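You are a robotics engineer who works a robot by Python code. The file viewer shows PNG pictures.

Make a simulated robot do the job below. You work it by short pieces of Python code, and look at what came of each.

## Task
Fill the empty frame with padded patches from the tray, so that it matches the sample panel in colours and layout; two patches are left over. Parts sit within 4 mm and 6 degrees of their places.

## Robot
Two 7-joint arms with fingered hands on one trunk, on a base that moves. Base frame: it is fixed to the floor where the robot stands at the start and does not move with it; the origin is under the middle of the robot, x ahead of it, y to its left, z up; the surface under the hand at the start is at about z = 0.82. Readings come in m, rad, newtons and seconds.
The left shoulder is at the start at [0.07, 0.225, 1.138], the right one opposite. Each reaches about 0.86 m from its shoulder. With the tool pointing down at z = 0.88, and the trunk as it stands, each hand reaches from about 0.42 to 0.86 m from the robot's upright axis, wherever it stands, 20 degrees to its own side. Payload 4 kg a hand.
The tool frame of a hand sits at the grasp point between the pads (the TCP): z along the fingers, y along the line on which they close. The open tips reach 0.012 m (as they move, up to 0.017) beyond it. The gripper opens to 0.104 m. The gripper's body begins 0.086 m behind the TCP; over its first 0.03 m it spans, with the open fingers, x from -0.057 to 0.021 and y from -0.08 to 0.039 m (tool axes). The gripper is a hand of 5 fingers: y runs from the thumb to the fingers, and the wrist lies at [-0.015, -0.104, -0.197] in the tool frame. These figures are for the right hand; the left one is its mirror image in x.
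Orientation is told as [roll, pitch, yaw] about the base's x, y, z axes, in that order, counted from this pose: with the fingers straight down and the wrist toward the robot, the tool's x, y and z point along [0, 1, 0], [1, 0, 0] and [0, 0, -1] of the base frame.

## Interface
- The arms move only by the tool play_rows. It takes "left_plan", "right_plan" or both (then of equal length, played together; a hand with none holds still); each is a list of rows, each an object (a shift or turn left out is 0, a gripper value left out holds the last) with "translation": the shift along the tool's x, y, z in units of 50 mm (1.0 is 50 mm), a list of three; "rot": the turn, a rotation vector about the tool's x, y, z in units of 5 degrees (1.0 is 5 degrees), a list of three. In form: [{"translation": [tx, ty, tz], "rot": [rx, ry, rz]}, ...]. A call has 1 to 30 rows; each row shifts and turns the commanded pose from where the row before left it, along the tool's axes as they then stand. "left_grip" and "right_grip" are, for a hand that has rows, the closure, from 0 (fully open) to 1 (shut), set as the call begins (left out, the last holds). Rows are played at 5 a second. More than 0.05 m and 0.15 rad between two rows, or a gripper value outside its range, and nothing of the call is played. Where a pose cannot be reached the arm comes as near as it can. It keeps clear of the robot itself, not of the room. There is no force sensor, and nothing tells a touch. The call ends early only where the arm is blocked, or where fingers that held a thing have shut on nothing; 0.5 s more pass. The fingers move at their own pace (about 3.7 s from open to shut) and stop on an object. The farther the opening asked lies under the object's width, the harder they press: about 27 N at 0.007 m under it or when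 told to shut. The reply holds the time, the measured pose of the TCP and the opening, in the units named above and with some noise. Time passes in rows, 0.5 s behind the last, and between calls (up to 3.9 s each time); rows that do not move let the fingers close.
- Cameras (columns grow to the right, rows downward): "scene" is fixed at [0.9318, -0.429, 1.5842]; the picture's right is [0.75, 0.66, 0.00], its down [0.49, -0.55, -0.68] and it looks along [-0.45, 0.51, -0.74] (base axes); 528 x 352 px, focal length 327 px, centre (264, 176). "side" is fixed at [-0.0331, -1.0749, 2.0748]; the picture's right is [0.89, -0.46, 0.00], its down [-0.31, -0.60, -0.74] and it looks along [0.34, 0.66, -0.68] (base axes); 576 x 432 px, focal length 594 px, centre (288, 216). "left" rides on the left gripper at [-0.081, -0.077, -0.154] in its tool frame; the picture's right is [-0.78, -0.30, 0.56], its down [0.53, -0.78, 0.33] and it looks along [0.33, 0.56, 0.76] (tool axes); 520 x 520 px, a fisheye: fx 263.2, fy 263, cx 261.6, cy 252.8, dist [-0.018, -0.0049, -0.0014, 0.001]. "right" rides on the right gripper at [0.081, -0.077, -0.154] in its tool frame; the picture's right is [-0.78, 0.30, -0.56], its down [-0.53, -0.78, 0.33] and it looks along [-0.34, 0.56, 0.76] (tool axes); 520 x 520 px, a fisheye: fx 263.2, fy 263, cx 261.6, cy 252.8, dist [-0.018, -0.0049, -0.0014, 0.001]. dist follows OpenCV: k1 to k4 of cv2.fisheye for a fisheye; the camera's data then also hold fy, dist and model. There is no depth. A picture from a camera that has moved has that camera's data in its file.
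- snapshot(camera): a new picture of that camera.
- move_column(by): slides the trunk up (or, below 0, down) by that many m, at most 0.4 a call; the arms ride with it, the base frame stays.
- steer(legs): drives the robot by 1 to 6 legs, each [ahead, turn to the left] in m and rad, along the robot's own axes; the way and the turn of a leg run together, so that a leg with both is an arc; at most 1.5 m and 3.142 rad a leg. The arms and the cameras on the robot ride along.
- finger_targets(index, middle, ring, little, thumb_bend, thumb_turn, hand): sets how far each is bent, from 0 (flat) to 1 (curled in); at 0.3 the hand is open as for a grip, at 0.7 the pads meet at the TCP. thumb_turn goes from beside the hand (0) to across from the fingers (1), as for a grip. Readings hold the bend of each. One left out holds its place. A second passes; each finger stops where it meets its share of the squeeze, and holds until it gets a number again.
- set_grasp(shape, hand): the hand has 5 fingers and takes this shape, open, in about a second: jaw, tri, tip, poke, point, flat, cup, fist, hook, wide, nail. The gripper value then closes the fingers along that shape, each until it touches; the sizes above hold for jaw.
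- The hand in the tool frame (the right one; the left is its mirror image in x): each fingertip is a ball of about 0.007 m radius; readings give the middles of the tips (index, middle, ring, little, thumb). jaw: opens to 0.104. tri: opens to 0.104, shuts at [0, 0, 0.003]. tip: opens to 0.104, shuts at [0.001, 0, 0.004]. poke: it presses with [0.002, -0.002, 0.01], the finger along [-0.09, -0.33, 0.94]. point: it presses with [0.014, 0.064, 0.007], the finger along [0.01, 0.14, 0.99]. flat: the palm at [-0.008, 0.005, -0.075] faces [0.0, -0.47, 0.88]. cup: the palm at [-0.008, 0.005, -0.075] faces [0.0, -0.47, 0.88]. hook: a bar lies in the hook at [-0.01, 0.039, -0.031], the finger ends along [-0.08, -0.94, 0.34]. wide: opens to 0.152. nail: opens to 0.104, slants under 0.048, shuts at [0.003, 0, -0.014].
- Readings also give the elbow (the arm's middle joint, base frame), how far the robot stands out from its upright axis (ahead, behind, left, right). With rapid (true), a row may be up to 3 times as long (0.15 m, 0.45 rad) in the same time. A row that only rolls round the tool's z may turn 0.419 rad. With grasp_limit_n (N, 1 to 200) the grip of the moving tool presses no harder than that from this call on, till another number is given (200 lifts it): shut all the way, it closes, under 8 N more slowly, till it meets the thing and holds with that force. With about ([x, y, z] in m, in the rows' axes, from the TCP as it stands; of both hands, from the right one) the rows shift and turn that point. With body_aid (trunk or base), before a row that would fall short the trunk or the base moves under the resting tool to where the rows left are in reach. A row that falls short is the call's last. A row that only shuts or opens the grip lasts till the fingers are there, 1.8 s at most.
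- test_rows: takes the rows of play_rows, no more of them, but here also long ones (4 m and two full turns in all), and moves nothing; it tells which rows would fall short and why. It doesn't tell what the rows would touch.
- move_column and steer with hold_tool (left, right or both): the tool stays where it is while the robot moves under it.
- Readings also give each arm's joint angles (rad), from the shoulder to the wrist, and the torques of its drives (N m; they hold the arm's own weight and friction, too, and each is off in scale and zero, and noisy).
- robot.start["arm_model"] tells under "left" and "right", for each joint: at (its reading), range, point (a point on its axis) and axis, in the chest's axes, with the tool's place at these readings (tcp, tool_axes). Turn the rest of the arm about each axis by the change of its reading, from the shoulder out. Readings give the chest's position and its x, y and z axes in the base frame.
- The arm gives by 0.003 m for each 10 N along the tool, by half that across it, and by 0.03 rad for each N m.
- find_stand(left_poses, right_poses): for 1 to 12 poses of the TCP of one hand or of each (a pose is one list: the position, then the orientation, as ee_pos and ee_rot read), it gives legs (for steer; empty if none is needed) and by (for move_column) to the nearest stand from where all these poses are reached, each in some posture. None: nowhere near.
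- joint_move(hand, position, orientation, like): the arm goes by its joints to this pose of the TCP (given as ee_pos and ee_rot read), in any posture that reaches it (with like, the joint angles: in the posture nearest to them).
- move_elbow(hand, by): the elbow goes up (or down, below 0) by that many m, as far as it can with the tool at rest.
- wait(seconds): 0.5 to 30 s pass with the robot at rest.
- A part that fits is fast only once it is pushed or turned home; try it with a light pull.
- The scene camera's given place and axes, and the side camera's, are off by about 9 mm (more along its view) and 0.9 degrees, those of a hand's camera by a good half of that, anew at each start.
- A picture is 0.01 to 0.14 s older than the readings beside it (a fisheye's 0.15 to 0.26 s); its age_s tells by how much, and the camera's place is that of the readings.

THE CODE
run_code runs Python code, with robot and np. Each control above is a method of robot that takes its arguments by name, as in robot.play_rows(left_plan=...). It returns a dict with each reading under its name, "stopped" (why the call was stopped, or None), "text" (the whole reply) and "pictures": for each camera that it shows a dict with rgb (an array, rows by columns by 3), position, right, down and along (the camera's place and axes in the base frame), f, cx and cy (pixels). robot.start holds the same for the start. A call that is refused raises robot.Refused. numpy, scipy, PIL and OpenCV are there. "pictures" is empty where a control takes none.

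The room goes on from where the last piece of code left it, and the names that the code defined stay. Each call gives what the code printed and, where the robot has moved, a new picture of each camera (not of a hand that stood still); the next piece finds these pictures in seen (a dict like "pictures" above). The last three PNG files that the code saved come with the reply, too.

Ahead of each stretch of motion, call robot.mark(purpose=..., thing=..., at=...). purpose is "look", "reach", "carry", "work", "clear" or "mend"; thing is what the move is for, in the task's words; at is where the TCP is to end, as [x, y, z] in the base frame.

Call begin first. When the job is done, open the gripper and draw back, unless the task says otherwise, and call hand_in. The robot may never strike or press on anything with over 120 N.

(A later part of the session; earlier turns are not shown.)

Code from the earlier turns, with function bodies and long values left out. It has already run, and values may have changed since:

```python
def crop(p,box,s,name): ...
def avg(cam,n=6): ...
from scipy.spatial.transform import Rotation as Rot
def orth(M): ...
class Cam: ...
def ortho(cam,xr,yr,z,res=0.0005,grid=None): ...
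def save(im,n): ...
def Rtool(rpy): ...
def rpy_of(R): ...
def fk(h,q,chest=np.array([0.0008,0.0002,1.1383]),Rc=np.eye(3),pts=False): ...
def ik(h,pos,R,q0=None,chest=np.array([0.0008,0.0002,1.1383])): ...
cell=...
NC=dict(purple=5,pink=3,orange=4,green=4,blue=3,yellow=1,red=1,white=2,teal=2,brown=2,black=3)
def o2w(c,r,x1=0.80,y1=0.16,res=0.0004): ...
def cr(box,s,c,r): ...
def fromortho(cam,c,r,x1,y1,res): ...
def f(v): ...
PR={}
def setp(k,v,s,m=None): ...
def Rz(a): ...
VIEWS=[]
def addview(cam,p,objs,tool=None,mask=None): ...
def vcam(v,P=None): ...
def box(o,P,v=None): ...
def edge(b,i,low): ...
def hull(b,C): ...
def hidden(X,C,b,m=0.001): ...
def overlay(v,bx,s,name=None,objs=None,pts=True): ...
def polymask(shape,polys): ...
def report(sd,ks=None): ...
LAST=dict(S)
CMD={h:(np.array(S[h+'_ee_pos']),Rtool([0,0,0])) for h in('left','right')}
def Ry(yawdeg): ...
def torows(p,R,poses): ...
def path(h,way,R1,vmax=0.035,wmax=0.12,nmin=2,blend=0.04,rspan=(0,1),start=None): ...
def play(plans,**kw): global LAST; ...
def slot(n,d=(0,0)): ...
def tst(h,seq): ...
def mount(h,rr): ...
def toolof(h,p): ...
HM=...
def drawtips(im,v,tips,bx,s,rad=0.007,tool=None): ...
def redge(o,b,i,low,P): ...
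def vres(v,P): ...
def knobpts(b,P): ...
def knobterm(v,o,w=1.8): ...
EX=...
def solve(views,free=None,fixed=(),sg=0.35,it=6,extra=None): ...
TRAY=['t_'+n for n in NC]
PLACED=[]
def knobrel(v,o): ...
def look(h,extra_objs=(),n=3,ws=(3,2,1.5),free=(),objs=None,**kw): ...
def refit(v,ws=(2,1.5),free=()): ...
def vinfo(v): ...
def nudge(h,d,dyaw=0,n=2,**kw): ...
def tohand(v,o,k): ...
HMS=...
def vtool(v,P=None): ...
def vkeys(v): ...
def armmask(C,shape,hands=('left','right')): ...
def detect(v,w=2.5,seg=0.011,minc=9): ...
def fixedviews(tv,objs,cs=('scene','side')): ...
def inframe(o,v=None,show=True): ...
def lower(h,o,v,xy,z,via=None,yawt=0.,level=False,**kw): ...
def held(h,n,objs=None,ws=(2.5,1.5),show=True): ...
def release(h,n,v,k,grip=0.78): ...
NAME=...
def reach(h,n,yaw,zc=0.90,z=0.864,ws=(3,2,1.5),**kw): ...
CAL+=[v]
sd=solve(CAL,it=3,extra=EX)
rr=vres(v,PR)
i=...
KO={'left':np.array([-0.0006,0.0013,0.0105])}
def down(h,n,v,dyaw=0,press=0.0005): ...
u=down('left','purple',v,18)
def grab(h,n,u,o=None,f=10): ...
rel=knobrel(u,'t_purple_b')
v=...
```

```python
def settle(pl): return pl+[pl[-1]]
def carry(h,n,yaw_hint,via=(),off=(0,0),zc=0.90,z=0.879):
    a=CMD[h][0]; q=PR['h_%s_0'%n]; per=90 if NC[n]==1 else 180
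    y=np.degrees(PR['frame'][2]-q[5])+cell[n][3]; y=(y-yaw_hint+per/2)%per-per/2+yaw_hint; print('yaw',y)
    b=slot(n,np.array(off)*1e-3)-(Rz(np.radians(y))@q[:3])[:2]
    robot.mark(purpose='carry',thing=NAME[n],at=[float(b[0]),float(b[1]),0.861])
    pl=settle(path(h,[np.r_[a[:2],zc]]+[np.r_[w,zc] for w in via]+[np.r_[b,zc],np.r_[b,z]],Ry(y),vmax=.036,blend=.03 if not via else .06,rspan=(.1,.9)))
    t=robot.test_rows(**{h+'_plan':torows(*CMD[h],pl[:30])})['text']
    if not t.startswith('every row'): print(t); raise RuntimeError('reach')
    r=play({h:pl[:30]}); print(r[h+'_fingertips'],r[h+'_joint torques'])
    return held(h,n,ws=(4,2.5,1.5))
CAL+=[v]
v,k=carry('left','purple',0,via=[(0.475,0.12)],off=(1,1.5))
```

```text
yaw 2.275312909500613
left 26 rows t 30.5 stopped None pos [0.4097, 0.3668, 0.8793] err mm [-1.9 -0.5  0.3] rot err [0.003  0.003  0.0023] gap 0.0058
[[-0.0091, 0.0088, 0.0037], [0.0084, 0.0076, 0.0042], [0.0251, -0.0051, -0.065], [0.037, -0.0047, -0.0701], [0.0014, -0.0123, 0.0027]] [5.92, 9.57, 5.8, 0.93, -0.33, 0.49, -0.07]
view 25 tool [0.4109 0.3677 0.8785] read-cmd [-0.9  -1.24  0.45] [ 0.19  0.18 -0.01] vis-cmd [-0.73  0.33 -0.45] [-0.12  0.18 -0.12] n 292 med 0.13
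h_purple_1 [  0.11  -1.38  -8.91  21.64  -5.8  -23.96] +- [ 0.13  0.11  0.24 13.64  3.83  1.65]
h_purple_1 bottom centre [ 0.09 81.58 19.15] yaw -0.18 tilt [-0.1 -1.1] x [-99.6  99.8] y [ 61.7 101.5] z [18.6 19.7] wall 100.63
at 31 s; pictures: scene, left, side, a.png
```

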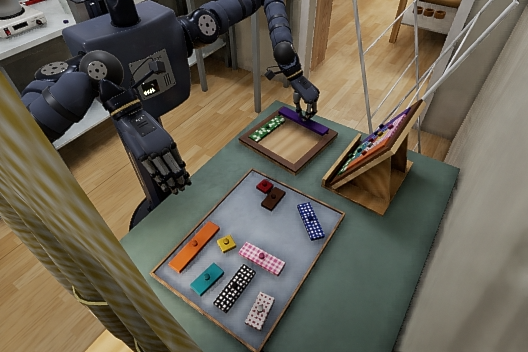

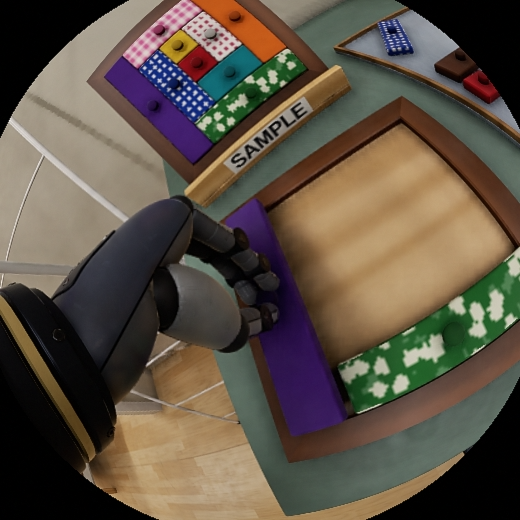

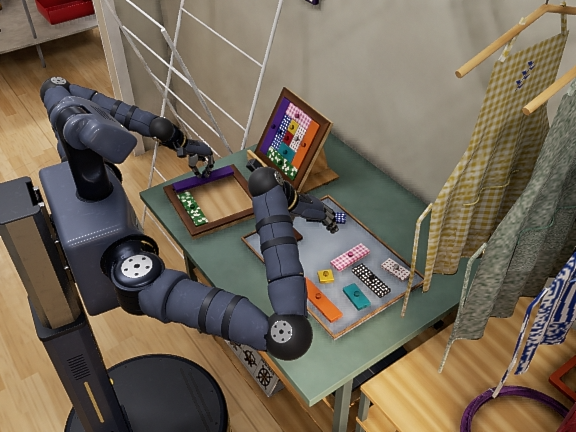

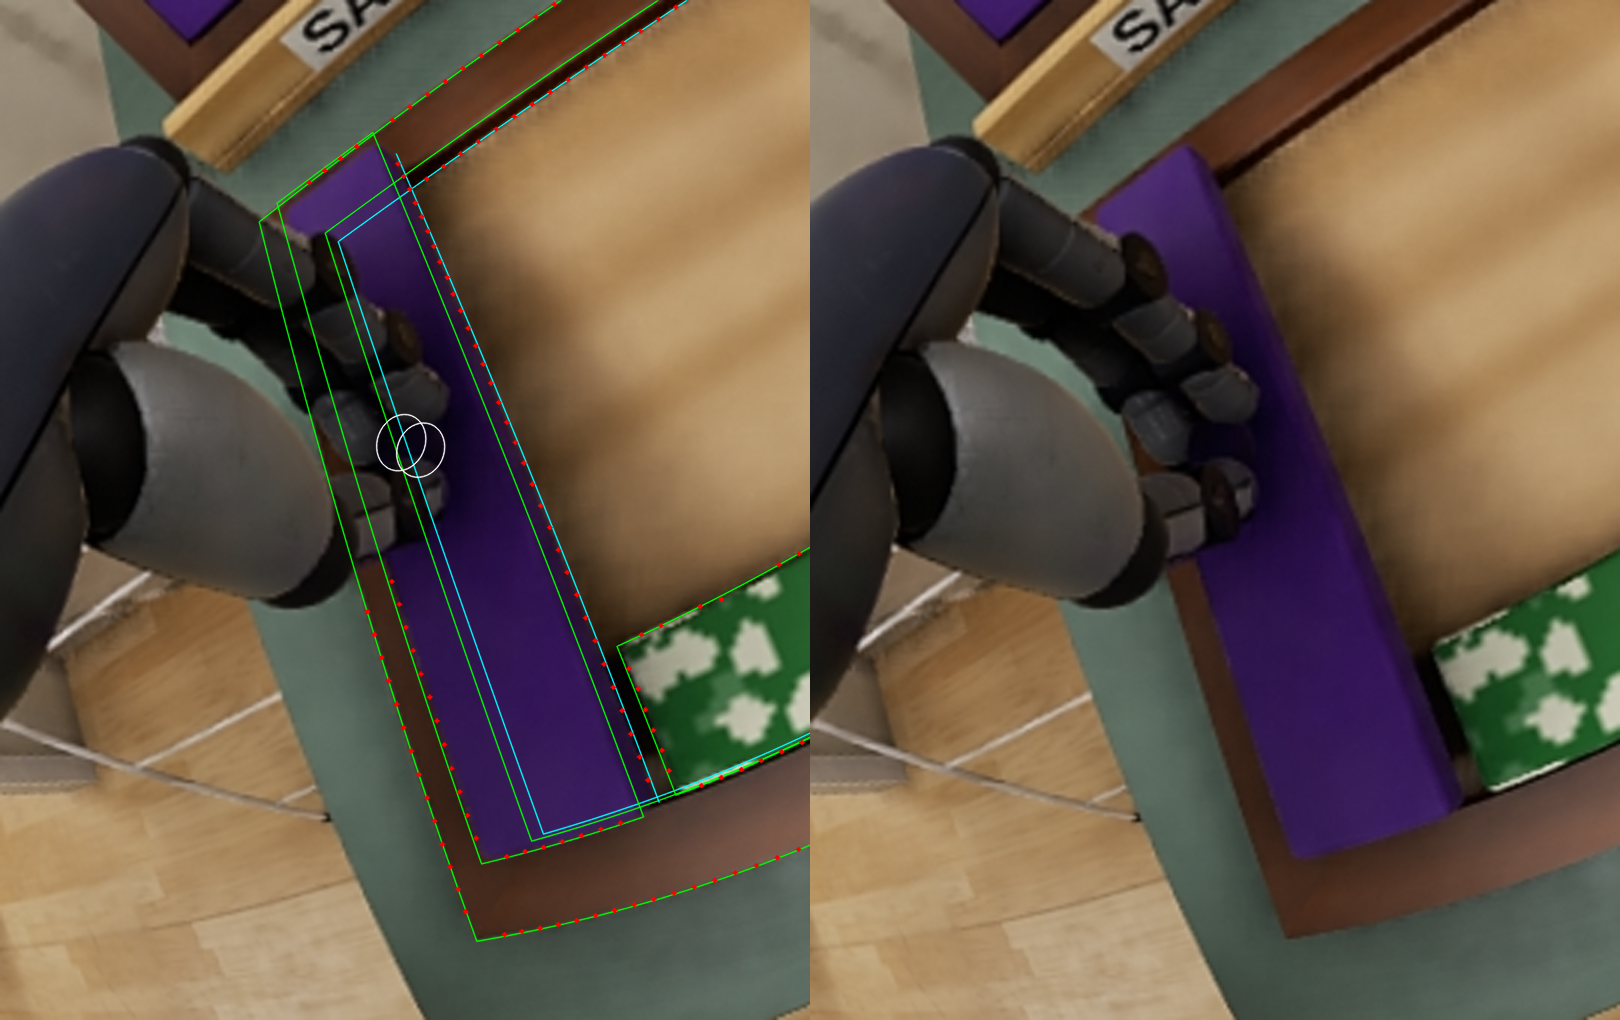

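```python
setp(k,PR['h_purple_0'],[.002,.002,.0003,.02,.02,.1],np.r_[PR['h_purple_0'][:2],-.0102,0,0,PR['h_purple_0'][5]])
detect(v,1.3)
for x in v['fv']: detect(x,1.0)
CAL+=[v]+v['fv']; sd=solve(CAL,it=3,extra=EX); report(sd,['geo','frame','cam_left',k,'h_purple_0']); inframe(k,v); inframe('f_green')
overlay(v,(190,80,520,480),3,'a.png'); save(np.hstack([overlay(v['fv'][0],(230,90,345,180),7),overlay(v['fv'][1],(155,155,270,245),7)]),'b.png')
```

```text
geo [ 40.     0.85  13.51 827.04   2.43] +- [0.07 0.07 0.15 0.49 0.15]
frame [412.8  284.29  16.63 844.27 200.79 251.36   7.32  12.  ] +- [0.46 0.47 1.37 0.47 0.3  0.37 0.15 6.  ]
cam_left [-1.54  4.03  4.44  5.42  8.81  2.76] +- [0.41 0.49 0.47 1.24 1.1  1.4 ]
h_purple_1 [  0.81  -0.72 -10.25   6.18  16.   -16.49] +- [ 0.49  0.48  0.28 11.78  3.8   2.35]
h_purple_0 [  0.86  -0.58 -10.5    8.13   8.39 -23.1 ] +- [0.49 0.48 0.39 9.08 3.97 2.4 ]
h_purple_1 bottom centre [-0.17 81.67 18.07] yaw 0.30 tilt [ 1.1 -0.4] x [-99.8  99.5] y [ 61.6 101.8] z [16.1 20. ] wall 100.40
f_green bottom centre [-80.36 -19.91   0.  ] yaw 0.14 tilt [0. 0.] x [-100.1  -60.6] y [-99.5  59.7] z [0. 0.] wall 100.40
at 31 s; pictures: a.png, b.png
```

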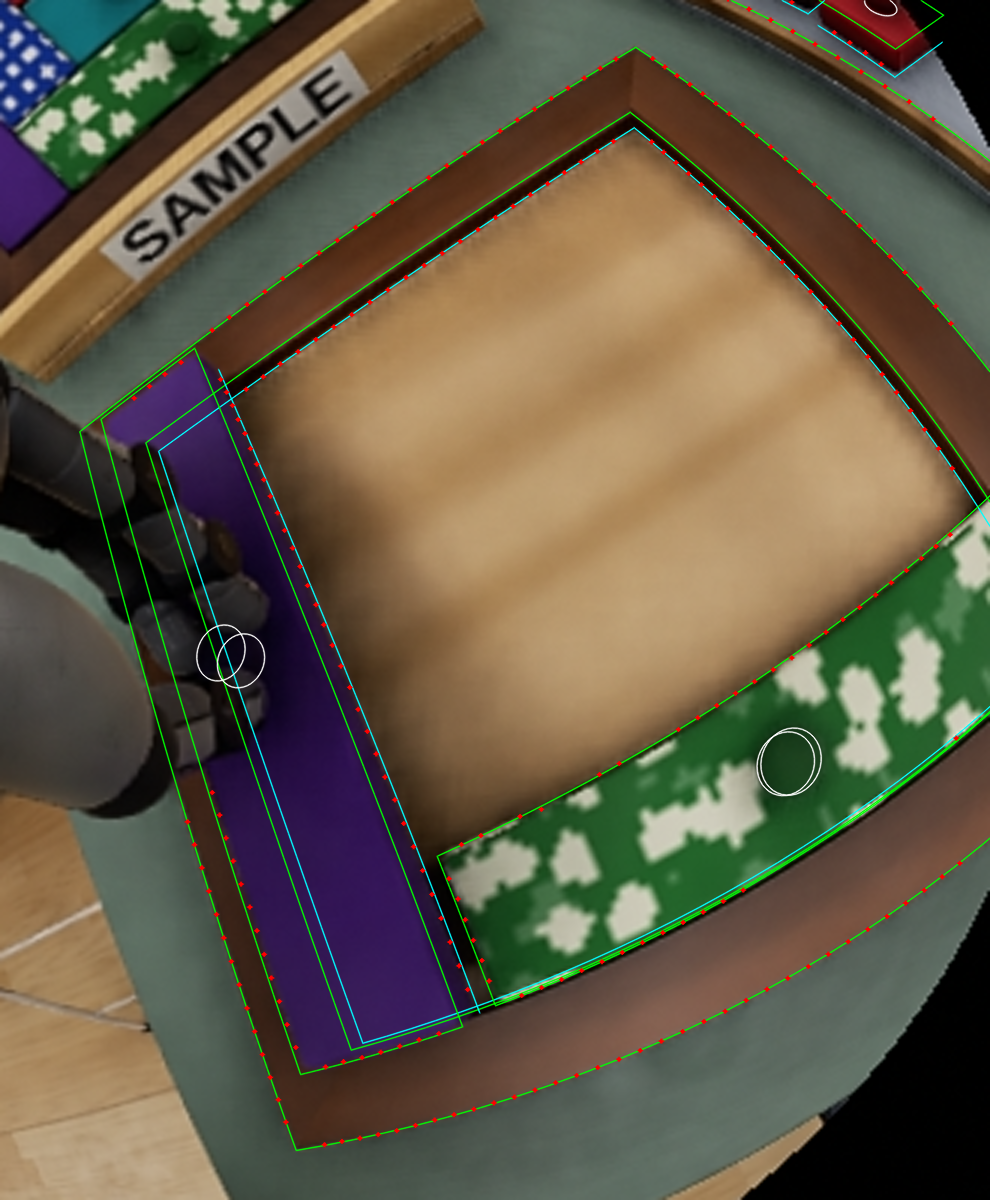

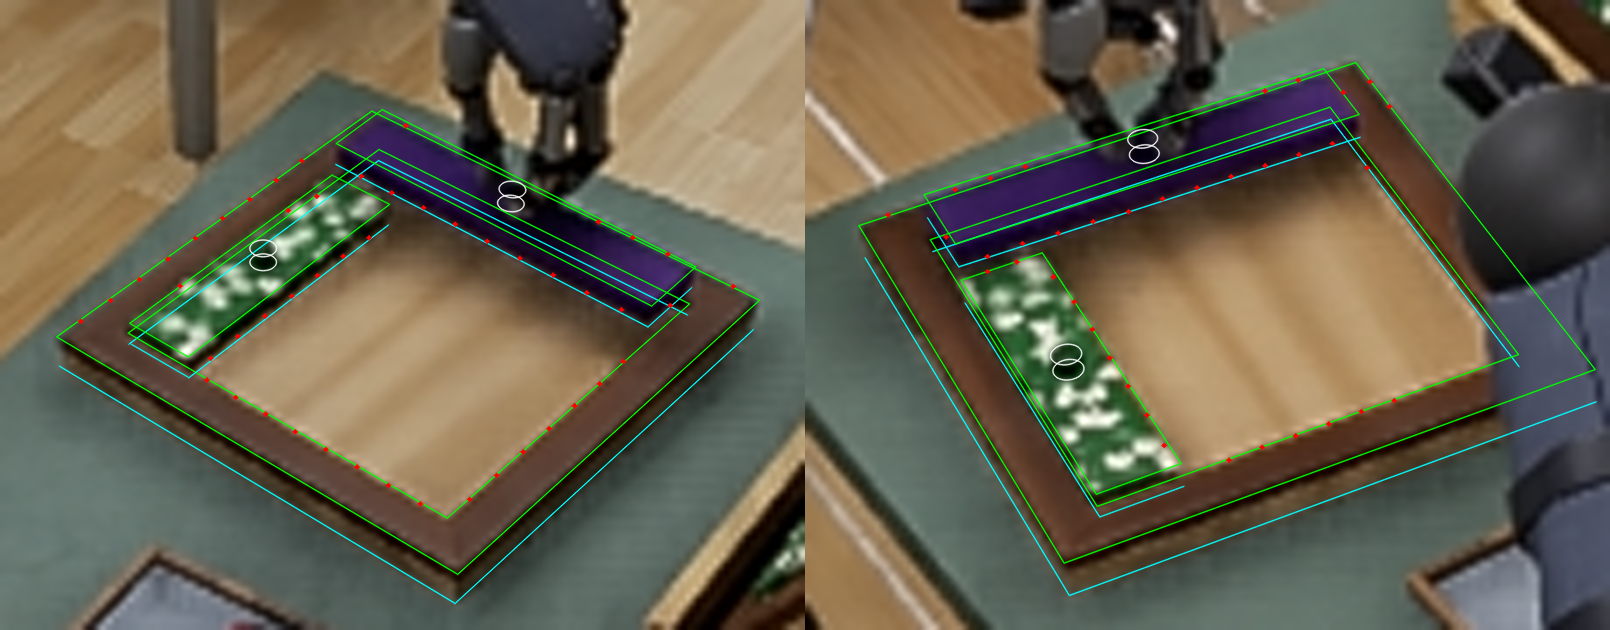

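```python
def lower(h,o,v,xy,z,via=None,yawt=0.,level=0,**kw):
    bc,yaw=inframe(o,v,False); p,R=CMD[h]; Q=Rz(PR['frame'][2]); D=Rz(np.radians(yawt-yaw))
    c,Rb,_,th=box(o,PR,v)
    if level: D=D@Rot.from_rotvec(np.cross(Rb[:,2],[0,0,1])*level).as_matrix()
    arm=c-Rb[:,2]*th-vtool(v)[0]; d=Q@(np.r_[xy,z]*1e-3-bc)-(D@arm-arm); print('move',np.round(d*1e3,2),'yaw %.2f'%(yawt-yaw))
    if via is None: pl=path(h,[p+d],D@R,vmax=.005,nmin=2)
    else:
        m=p+d+[0,0,(via-z)*1e-3]; pl=[(m,D@R)]; pl+=path(h,[p+d],D@R,vmax=.004,start=pl[-1])
    r=play({h:settle(pl)},**kw); print(r[h+'_joint torques']); return r
def held(h,n,objs=None,ws=(2.5,1.3),show=True):
    i=max(int(k.split('_')[2]) for k in PR if k.startswith('h_'+n+'_')); k='h_%s_%d'%(n,i+1); old=PR['h_%s_%d'%(n,i)]
    setp(k,old,[.001,.001,.0002,.02,.02,.05],np.r_[old[:2],-KO[h][2]+.0001,0,0,old[5]])
    v=look(h,[k],free=[k],objs=objs,ws=ws); fv=fixedviews(v,['fin','fout',k]+PLACED); v['fv']=fv
    sd=solve([v]+fv,free=['v%d'%v['id'],k],it=4); report(sd,[k]); inframe(k,v)
    if show:
        bx=(170,150,440,490) if h=='left' else (80,150,350,490)
        save(np.hstack([overlay(v,bx,3),overlay(v,bx,3,objs=[],pts=False)]),'a.png')
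    return v,k
r=lower('left',k,v,(0,80.5),10.0,via=16,level=0.5)
v,k=held('left','purple')
```

```text
move [-0.03 -1.09 -8.08] yaw -0.30
left 4 rows t 31.4 stopped None pos [0.4112, 0.3649, 0.8712] err mm [-0.4 -1.3  0.3] rot err [ 0.0034 -0.0009 -0.0004] gap 0.0058
[5.71, 9.74, 5.42, 1.45, -0.38, 0.42, -0.05]
view 28 tool [0.4123 0.3648 0.8724] read-cmd [ 1.06 -1.17  0.73] [ 0.15 -0.16 -0.19] vis-cmd [ 0.73 -1.4   1.52] [-0.12  0.24 -0.27] n 290 med 0.1
h_purple_2 [  0.7   -0.72 -10.39  20.15  12.29 -17.89] +- [ 0.12  0.11  0.16 12.72  3.4   1.62]
h_purple_2 bottom centre [ 1.53 79.95 11.59] yaw -0.27 tilt [ 0.4 -0.8] x [-98.1 101.2] y [ 59.9 100. ] z [10.5 12.6] wall 100.40
at 31 s; pictures: scene, left, side, a.png
```

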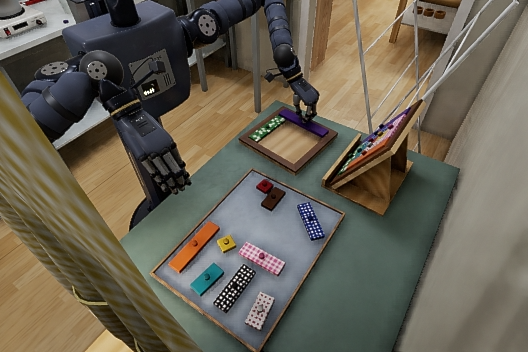

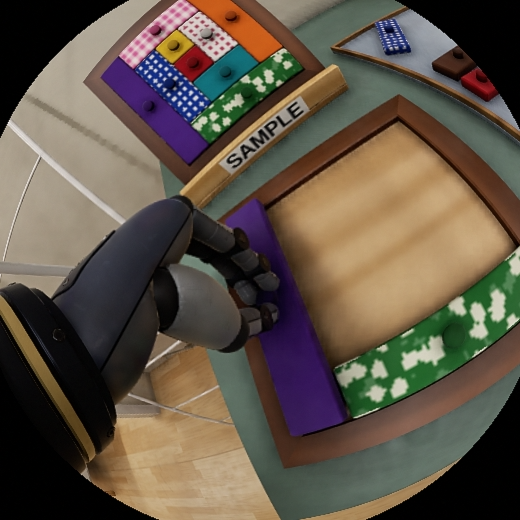

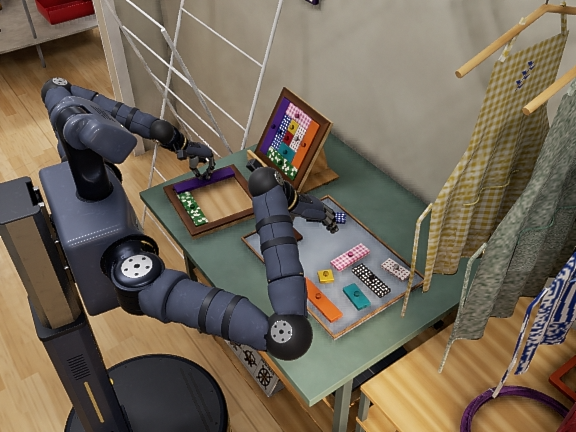

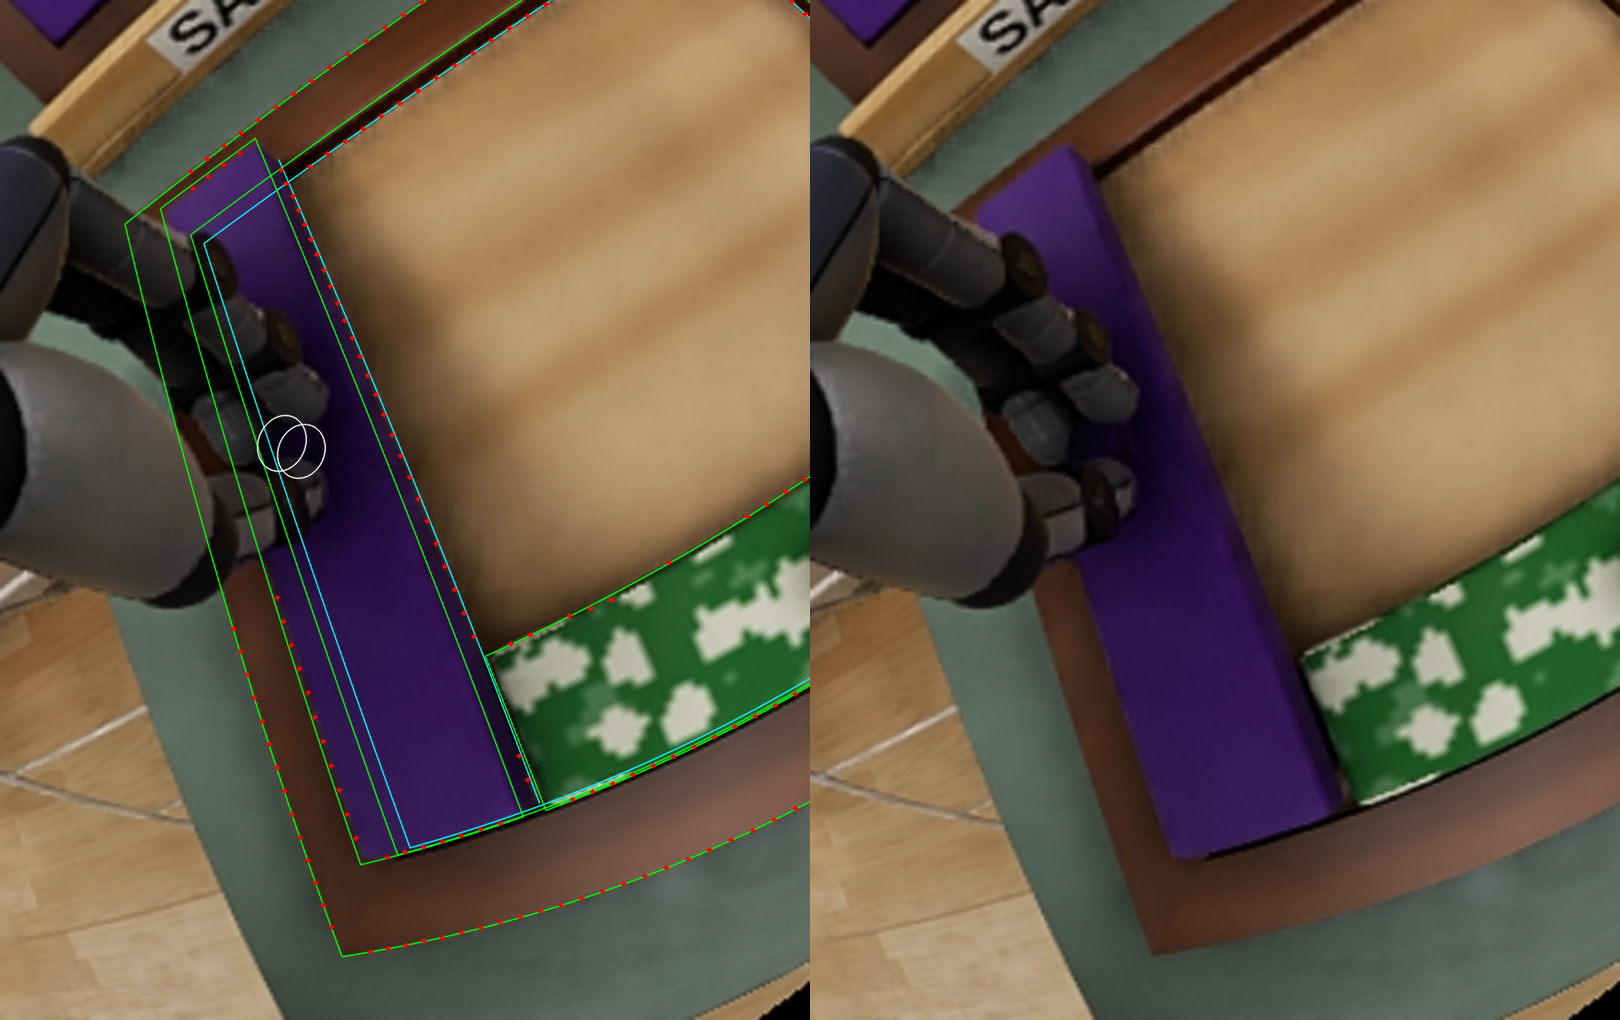

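```python
vinfo(VIEWS[25])
r=lower('left',k,v,(0,80.1),4.0,via=9.5,yawt=-0.2)
v,k=held('left','purple')
```

```text
view 25 tool [0.4107 0.3666 0.8788] read-cmd [-0.9  -1.24  0.45] [ 0.19  0.18 -0.01] vis-cmd [-0.92 -0.76 -0.22] [ 0.03  0.13 -0.08] n 288 med 0.08
move [-1.53  0.12 -7.59] yaw 0.07
left 4 rows t 32.3 stopped None pos [0.4098, 0.3653, 0.8628] err mm [-0.3 -1.  -0.5] rot err [ 0.0034  0.0001 -0.0016] gap 0.0058
[5.86, 9.57, 5.68, 0.49, -0.35, 0.55, -0.06]
view 31 tool [0.4102 0.3649 0.8643] read-cmd [-0.1  -1.27 -0.6 ] [ 0.23  0.03 -0.19] vis-cmd [ 0.08 -1.43  0.99] [ 0.13 -0.05 -0.31] n 293 med 0.09
h_purple_3 [  0.83  -0.63 -10.56  -1.07  13.55 -13.21] +- [ 0.12  0.11  0.17 12.94  3.73  1.91]
h_purple_3 bottom centre [-0.41 79.99  3.29] yaw 0.02 tilt [0.2 0.1] x [-100.    99.2] y [60.4 99.6] z [2.9 3.7] wall 100.40
at 32 s; pictures: scene, left, side, a.png
```

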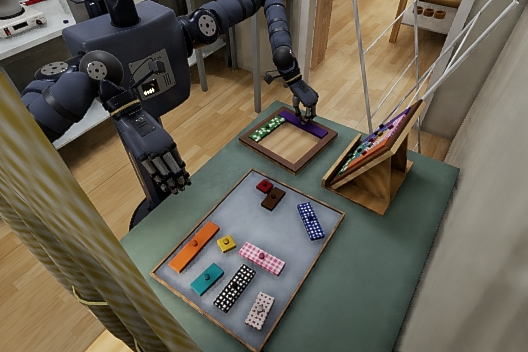

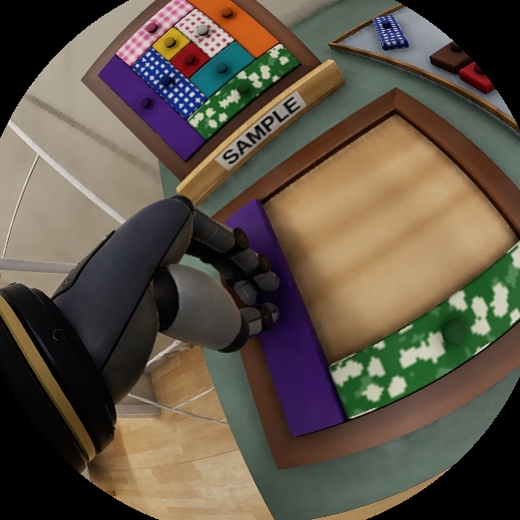

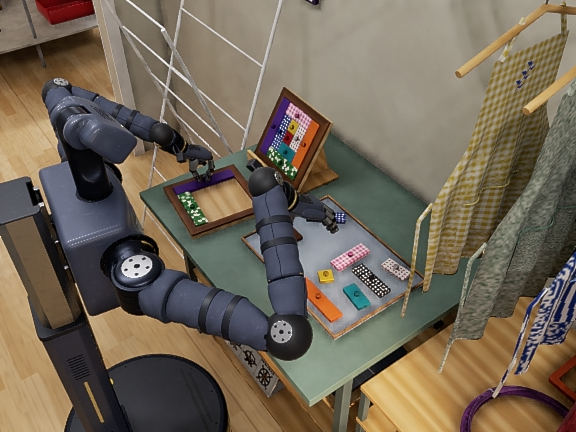

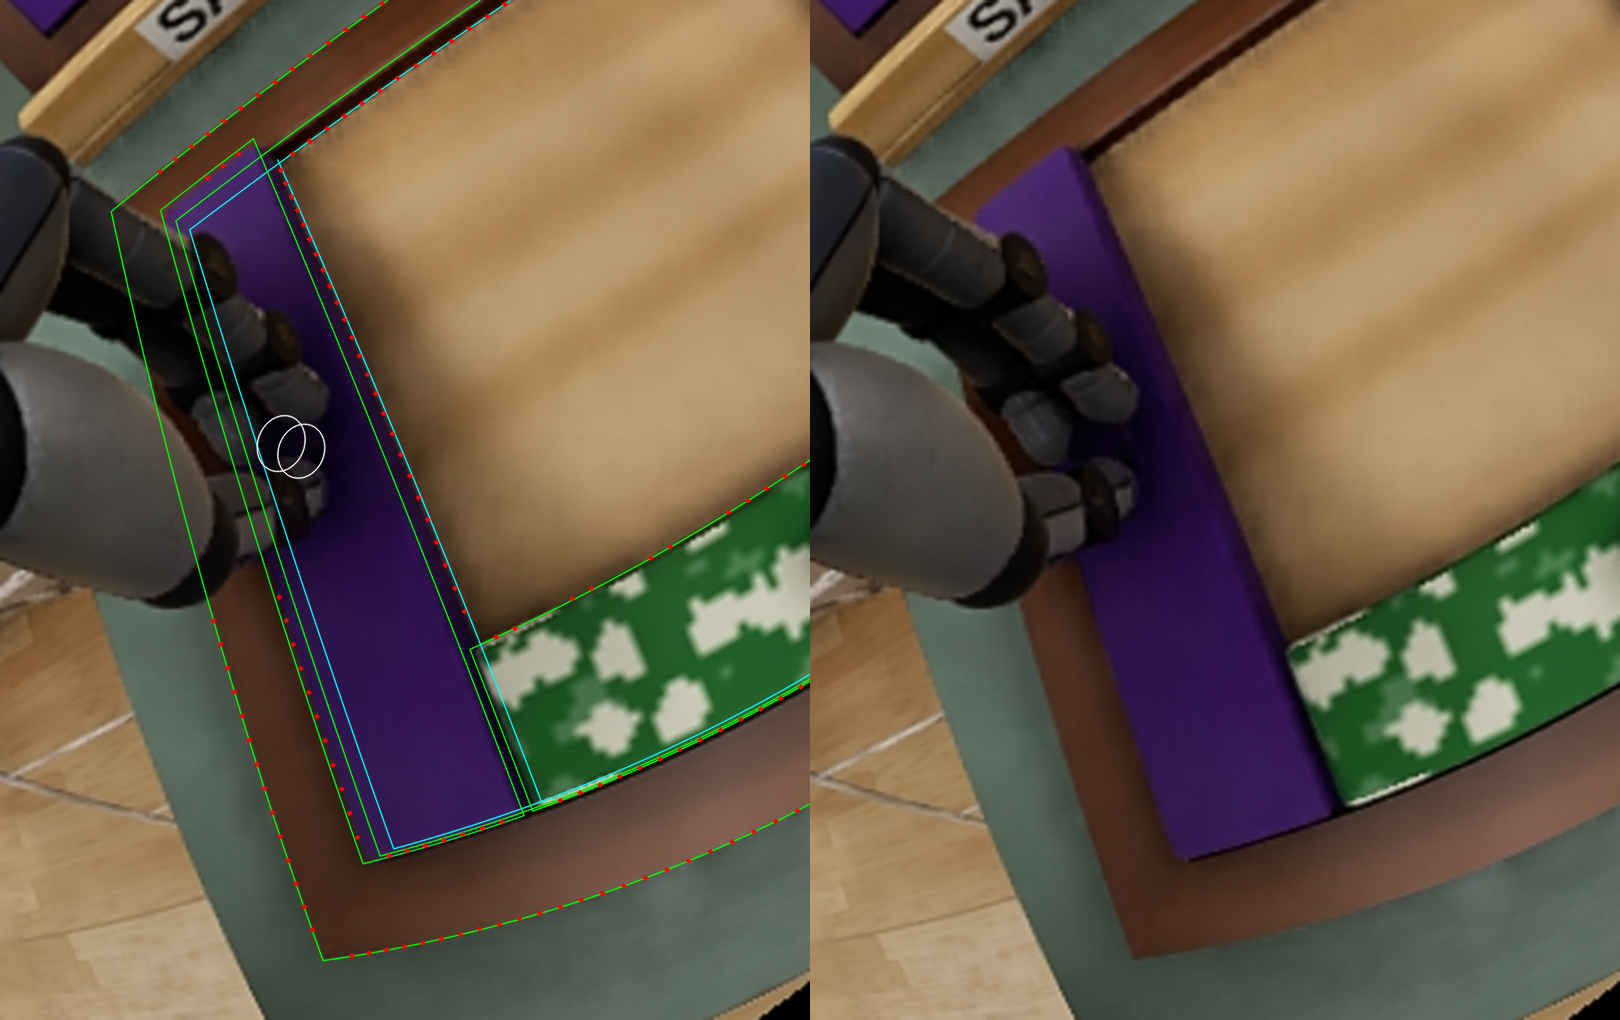

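```python
r=lower('left',k,v,(0,81.9),0.3,via=2.8,yawt=0)
v,k=held('left','purple')
```

```text
move [ 0.38  1.92 -2.99] yaw -0.02
left 4 rows t 33.4 stopped None pos [0.4094, 0.3666, 0.8621] err mm [-1.  -1.7  1.8] rot err [ 0.0024 -0.0029 -0.0032] gap 0.0053
[4.52, 10.99, 4.49, -0.34, -0.5, -0.84, -0.17]
view 34 tool [0.4105 0.3654 0.8622] read-cmd [-0.69 -2.89  3.16] [ 0.11 -0.23 -0.3 ] vis-cmd [ 0.02 -2.92  1.9 ] [ 0.06 -0.15 -0.36] n 291 med 0.09
h_purple_4 [  0.59  -1.04 -10.37  -3.64  15.01 -11.32] +- [ 0.12  0.11  0.16 12.87  3.69  1.92]
h_purple_4 bottom centre [-0.31 79.95  1.42] yaw 0.05 tilt [0.2 0.4] x [-99.9  99.3] y [60.3 99.6] z [1.  1.9] wall 100.40
at 33 s; pictures: scene, side, a.png
```

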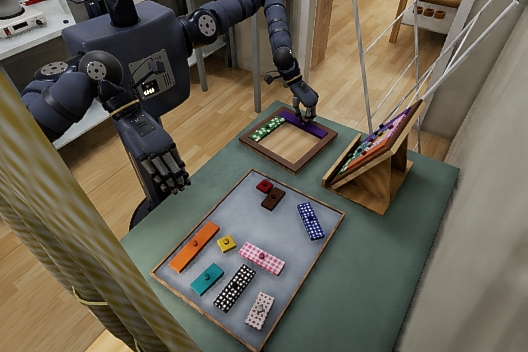

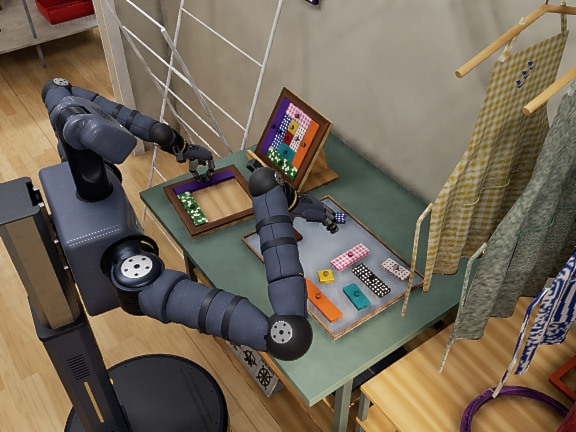

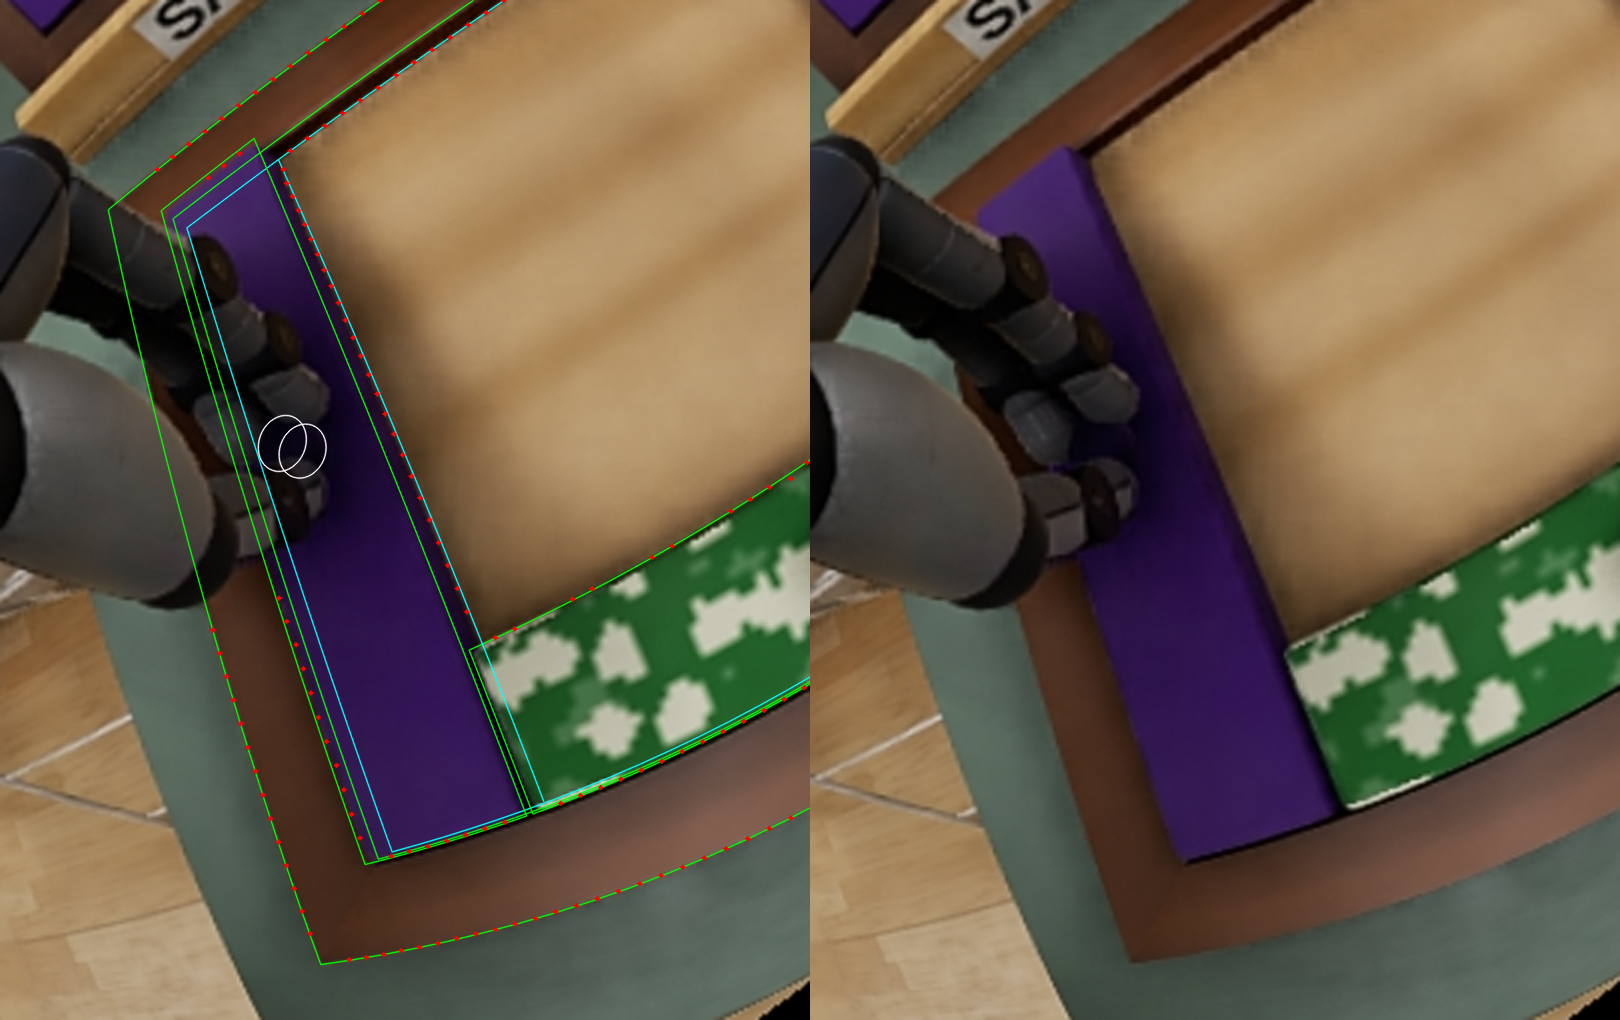

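```python
u=release('left','purple',v,k,0.77)
u['fv']=fixedviews(None,['fin','fout']+PLACED); CAL+=[u]+u['fv']
sd=solve(CAL,it=3,extra=EX); report(sd,['geo','frame','cam_left']); [inframe(o) for o in PLACED]; print(knobrel(u,'f_purple'),LAST['left_joint torques'])
bx=(170,150,440,490); save(np.hstack([overlay(u,bx,3),overlay(u,bx,3,objs=[],pts=False)]),'a.png')
crop(u['p'],(90,0,320,170),6,'b.png')
```

```text
left 1 rows t 34.9 stopped None pos [0.4102, 0.3672, 0.8636] err mm [-0.2 -1.1  3.3] rot err [ 0.0054  0.0001 -0.0012] gap 0.028
view 37 tool [0.4101 0.3678 0.8615] read-cmd [-1.74 -1.49  1.8 ] [ 0.19  0.04 -0.15] vis-cmd [-0.38 -0.49  1.18] [ 0.17 -0.05 -0.27] n 290 med 0.1
f_purple bottom centre [-0.54 80.38  0.  ] yaw -0.14 tilt [0. 0.] x [-100.2   99.1] y [ 60.6 100.2] z [0. 0.] wall 100.40
geo [ 40.01   0.67  13.79 826.94   2.82] +- [0.06 0.06 0.14 0.48 0.14]
frame [412.79 283.96  17.27 844.38 200.42 251.12   7.2   12.  ] +- [0.42 0.43 1.26 0.46 0.27 0.34 0.13 6.  ]
cam_left [-1.66  3.86  4.65  5.35  8.68  2.22] +- [0.39 0.44 0.43 1.16 1.04 1.31]
f_green bottom centre [-80.46 -20.08   0.  ] yaw 0.07 tilt [0. 0.] x [-100.2  -60.7] y [-99.8  59.6] z [0. 0.] wall 100.21
f_purple bottom centre [-0.4 80.3  0. ] yaw -0.07 tilt [0. 0.] x [-100.1   99.3] y [ 60.5 100.1] z [0. 0.] wall 100.21
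[-0.0032  0.0011  0.0106] [5.01, 9.67, 4.1, 0.66, -0.17, 0.39, -0.04]
at 35 s; pictures: scene, left, side, a.png, b.png
```

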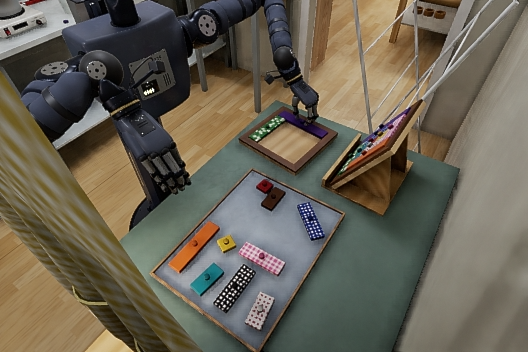

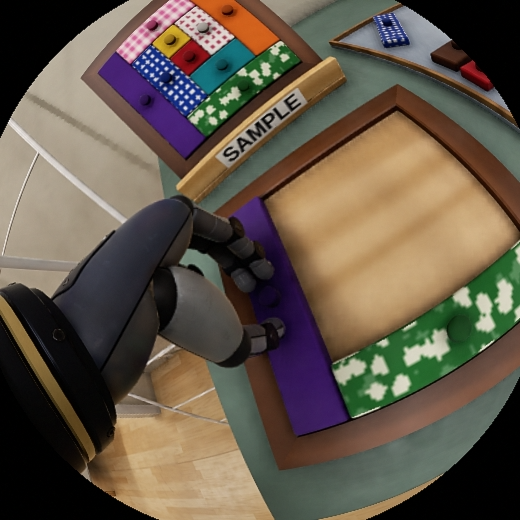

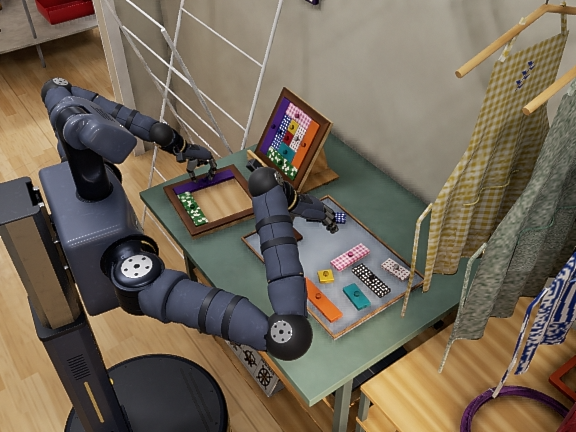

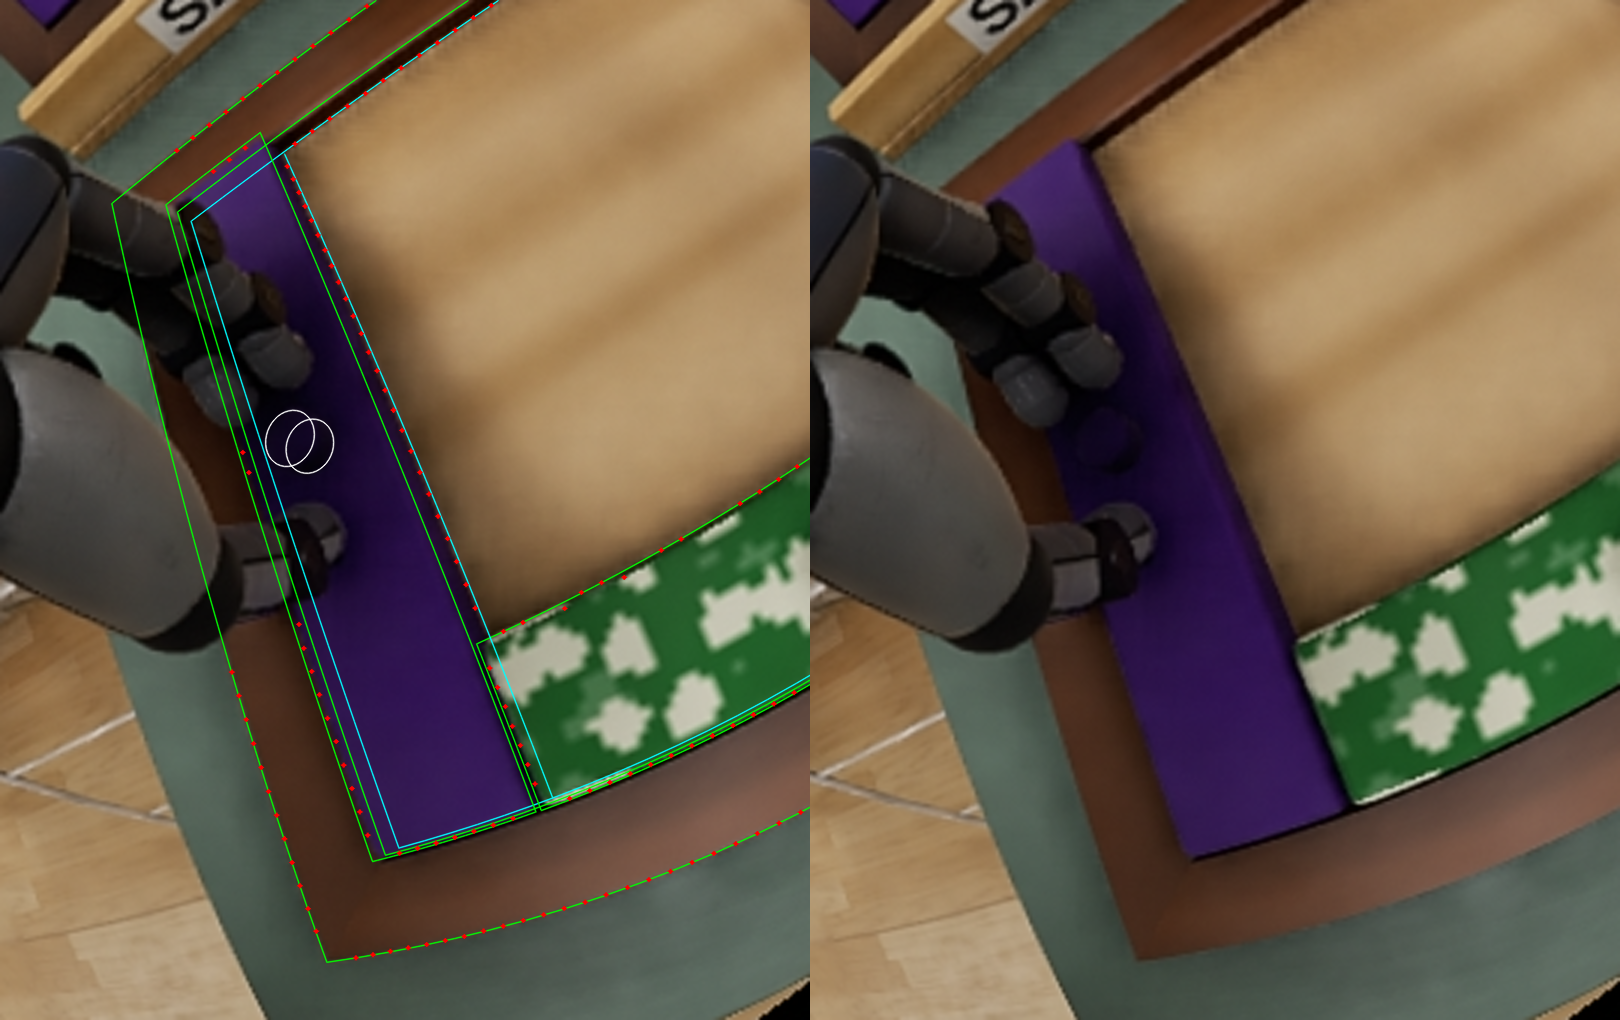

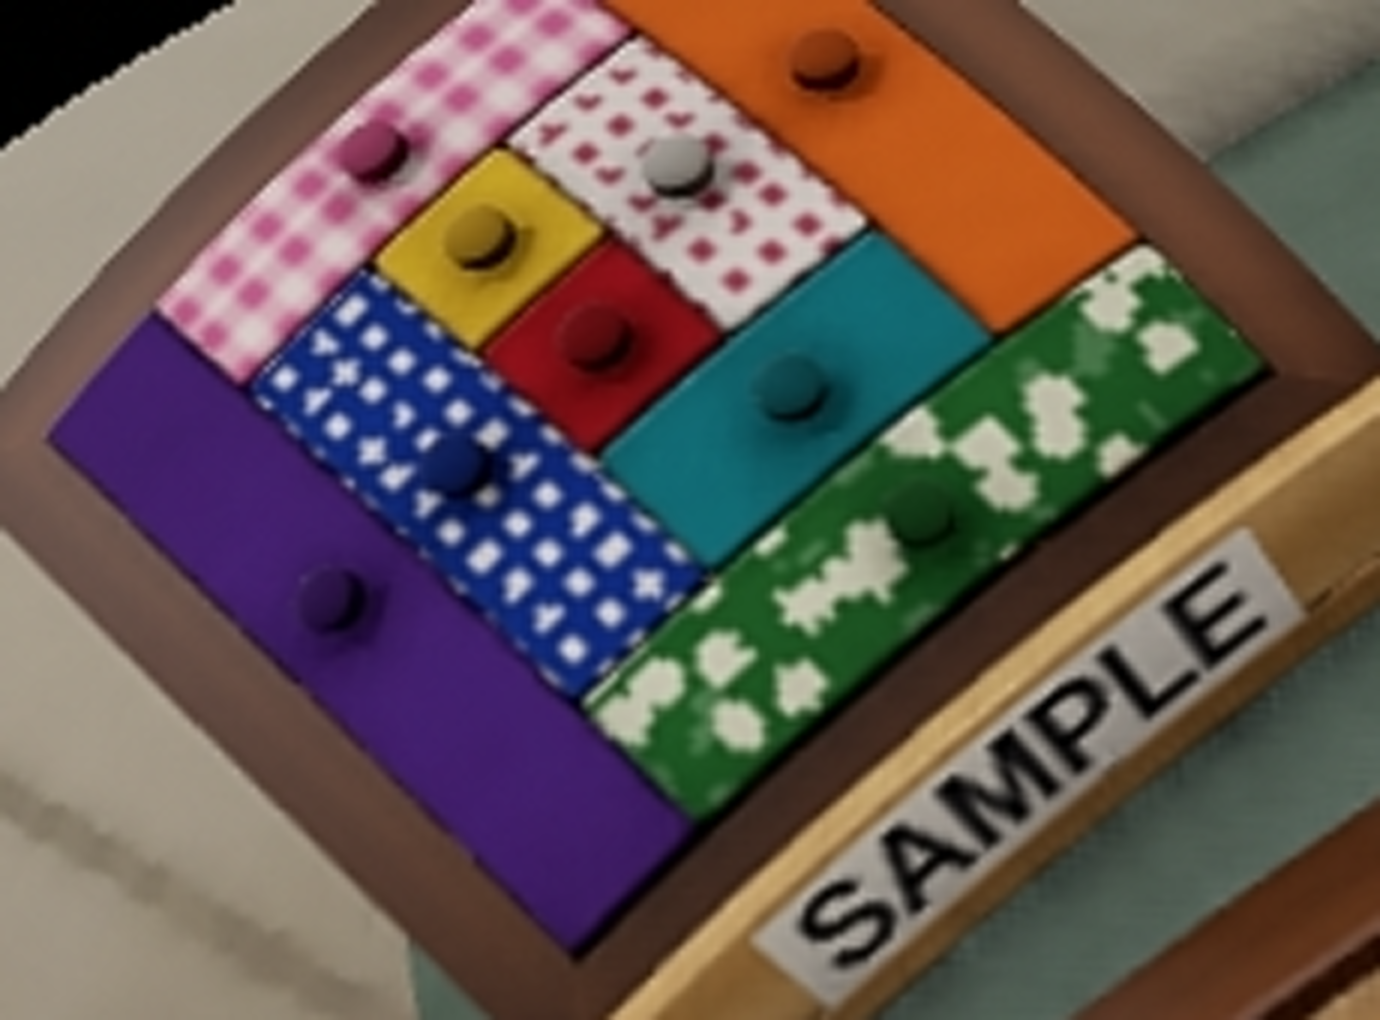

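```python
def reach(h,n,yaw,via=(),zc=0.90,z=0.863,ws=(3,2,1.5),**kw):
    a=CMD[h][0]; b=PR['t_'+n][:2]
    robot.mark(purpose='reach',thing=NAME[n],at=[float(b[0]),float(b[1]),0.851])
    up=[(a+[0,0,.004],CMD[h][1]),(a+[0,0,.014],CMD[h][1])]
    pl=path(h,[np.r_[a[:2],zc]]+[np.r_[w,zc] for w in via]+[np.r_[b,zc],np.r_[b,z]],Ry(yaw),vmax=.042,blend=.025 if not via else .08,rspan=(.06,.92))
    r=play({h:settle(pl)[:30]},**kw); print(r[h+'_joint torques'])
    v=look(h,ws=ws); print('knob',knobrel(v,'t_'+n))
    bx=(130,100,400,490); save(np.hstack([overlay(v,bx,3),overlay(v,bx,3,objs=[],pts=False)]),'a.png'); return v
print(knobrel(VIEWS[7],'t_green'),PR['h_purple_0'],PR['h_purple_1'],PR['h_green_1'])
v=reach('left','blue',-28,via=[(0.53,0.12)],left_grip=0.77)
```

```text
[-0.0002  0.0024  0.011 ] [ 0.0012 -0.0004 -0.0105  0.0079  0.0077 -0.0228] [ 0.0012 -0.0006 -0.0102  0.0042  0.0158 -0.016 ] [ 0.0022 -0.0002 -0.0105  0.0037 -0.0073  2.9561]
left 20 rows t 39.1 stopped None pos [0.6829, 0.0459, 0.8628] err mm [-0.9 -2.5 -0.2] rot err [-0.004  -0.002  -0.0003] gap 0.0244
[19.03, -0.61, 4.85, 4.77, -0.13, 1.03, -0.16]
view 40 tool [0.6821 0.0457 0.8641] read-cmd [-0.5  -0.7   1.41] [-0.09 -0.09  0.08] vis-cmd [-1.74 -2.71  1.15] [-0.33 -0.06 -0.11] n 196 med 0.16
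knob [0.0033 0.0002 0.0234]
at 39 s; pictures: scene, left, side, a.png
```

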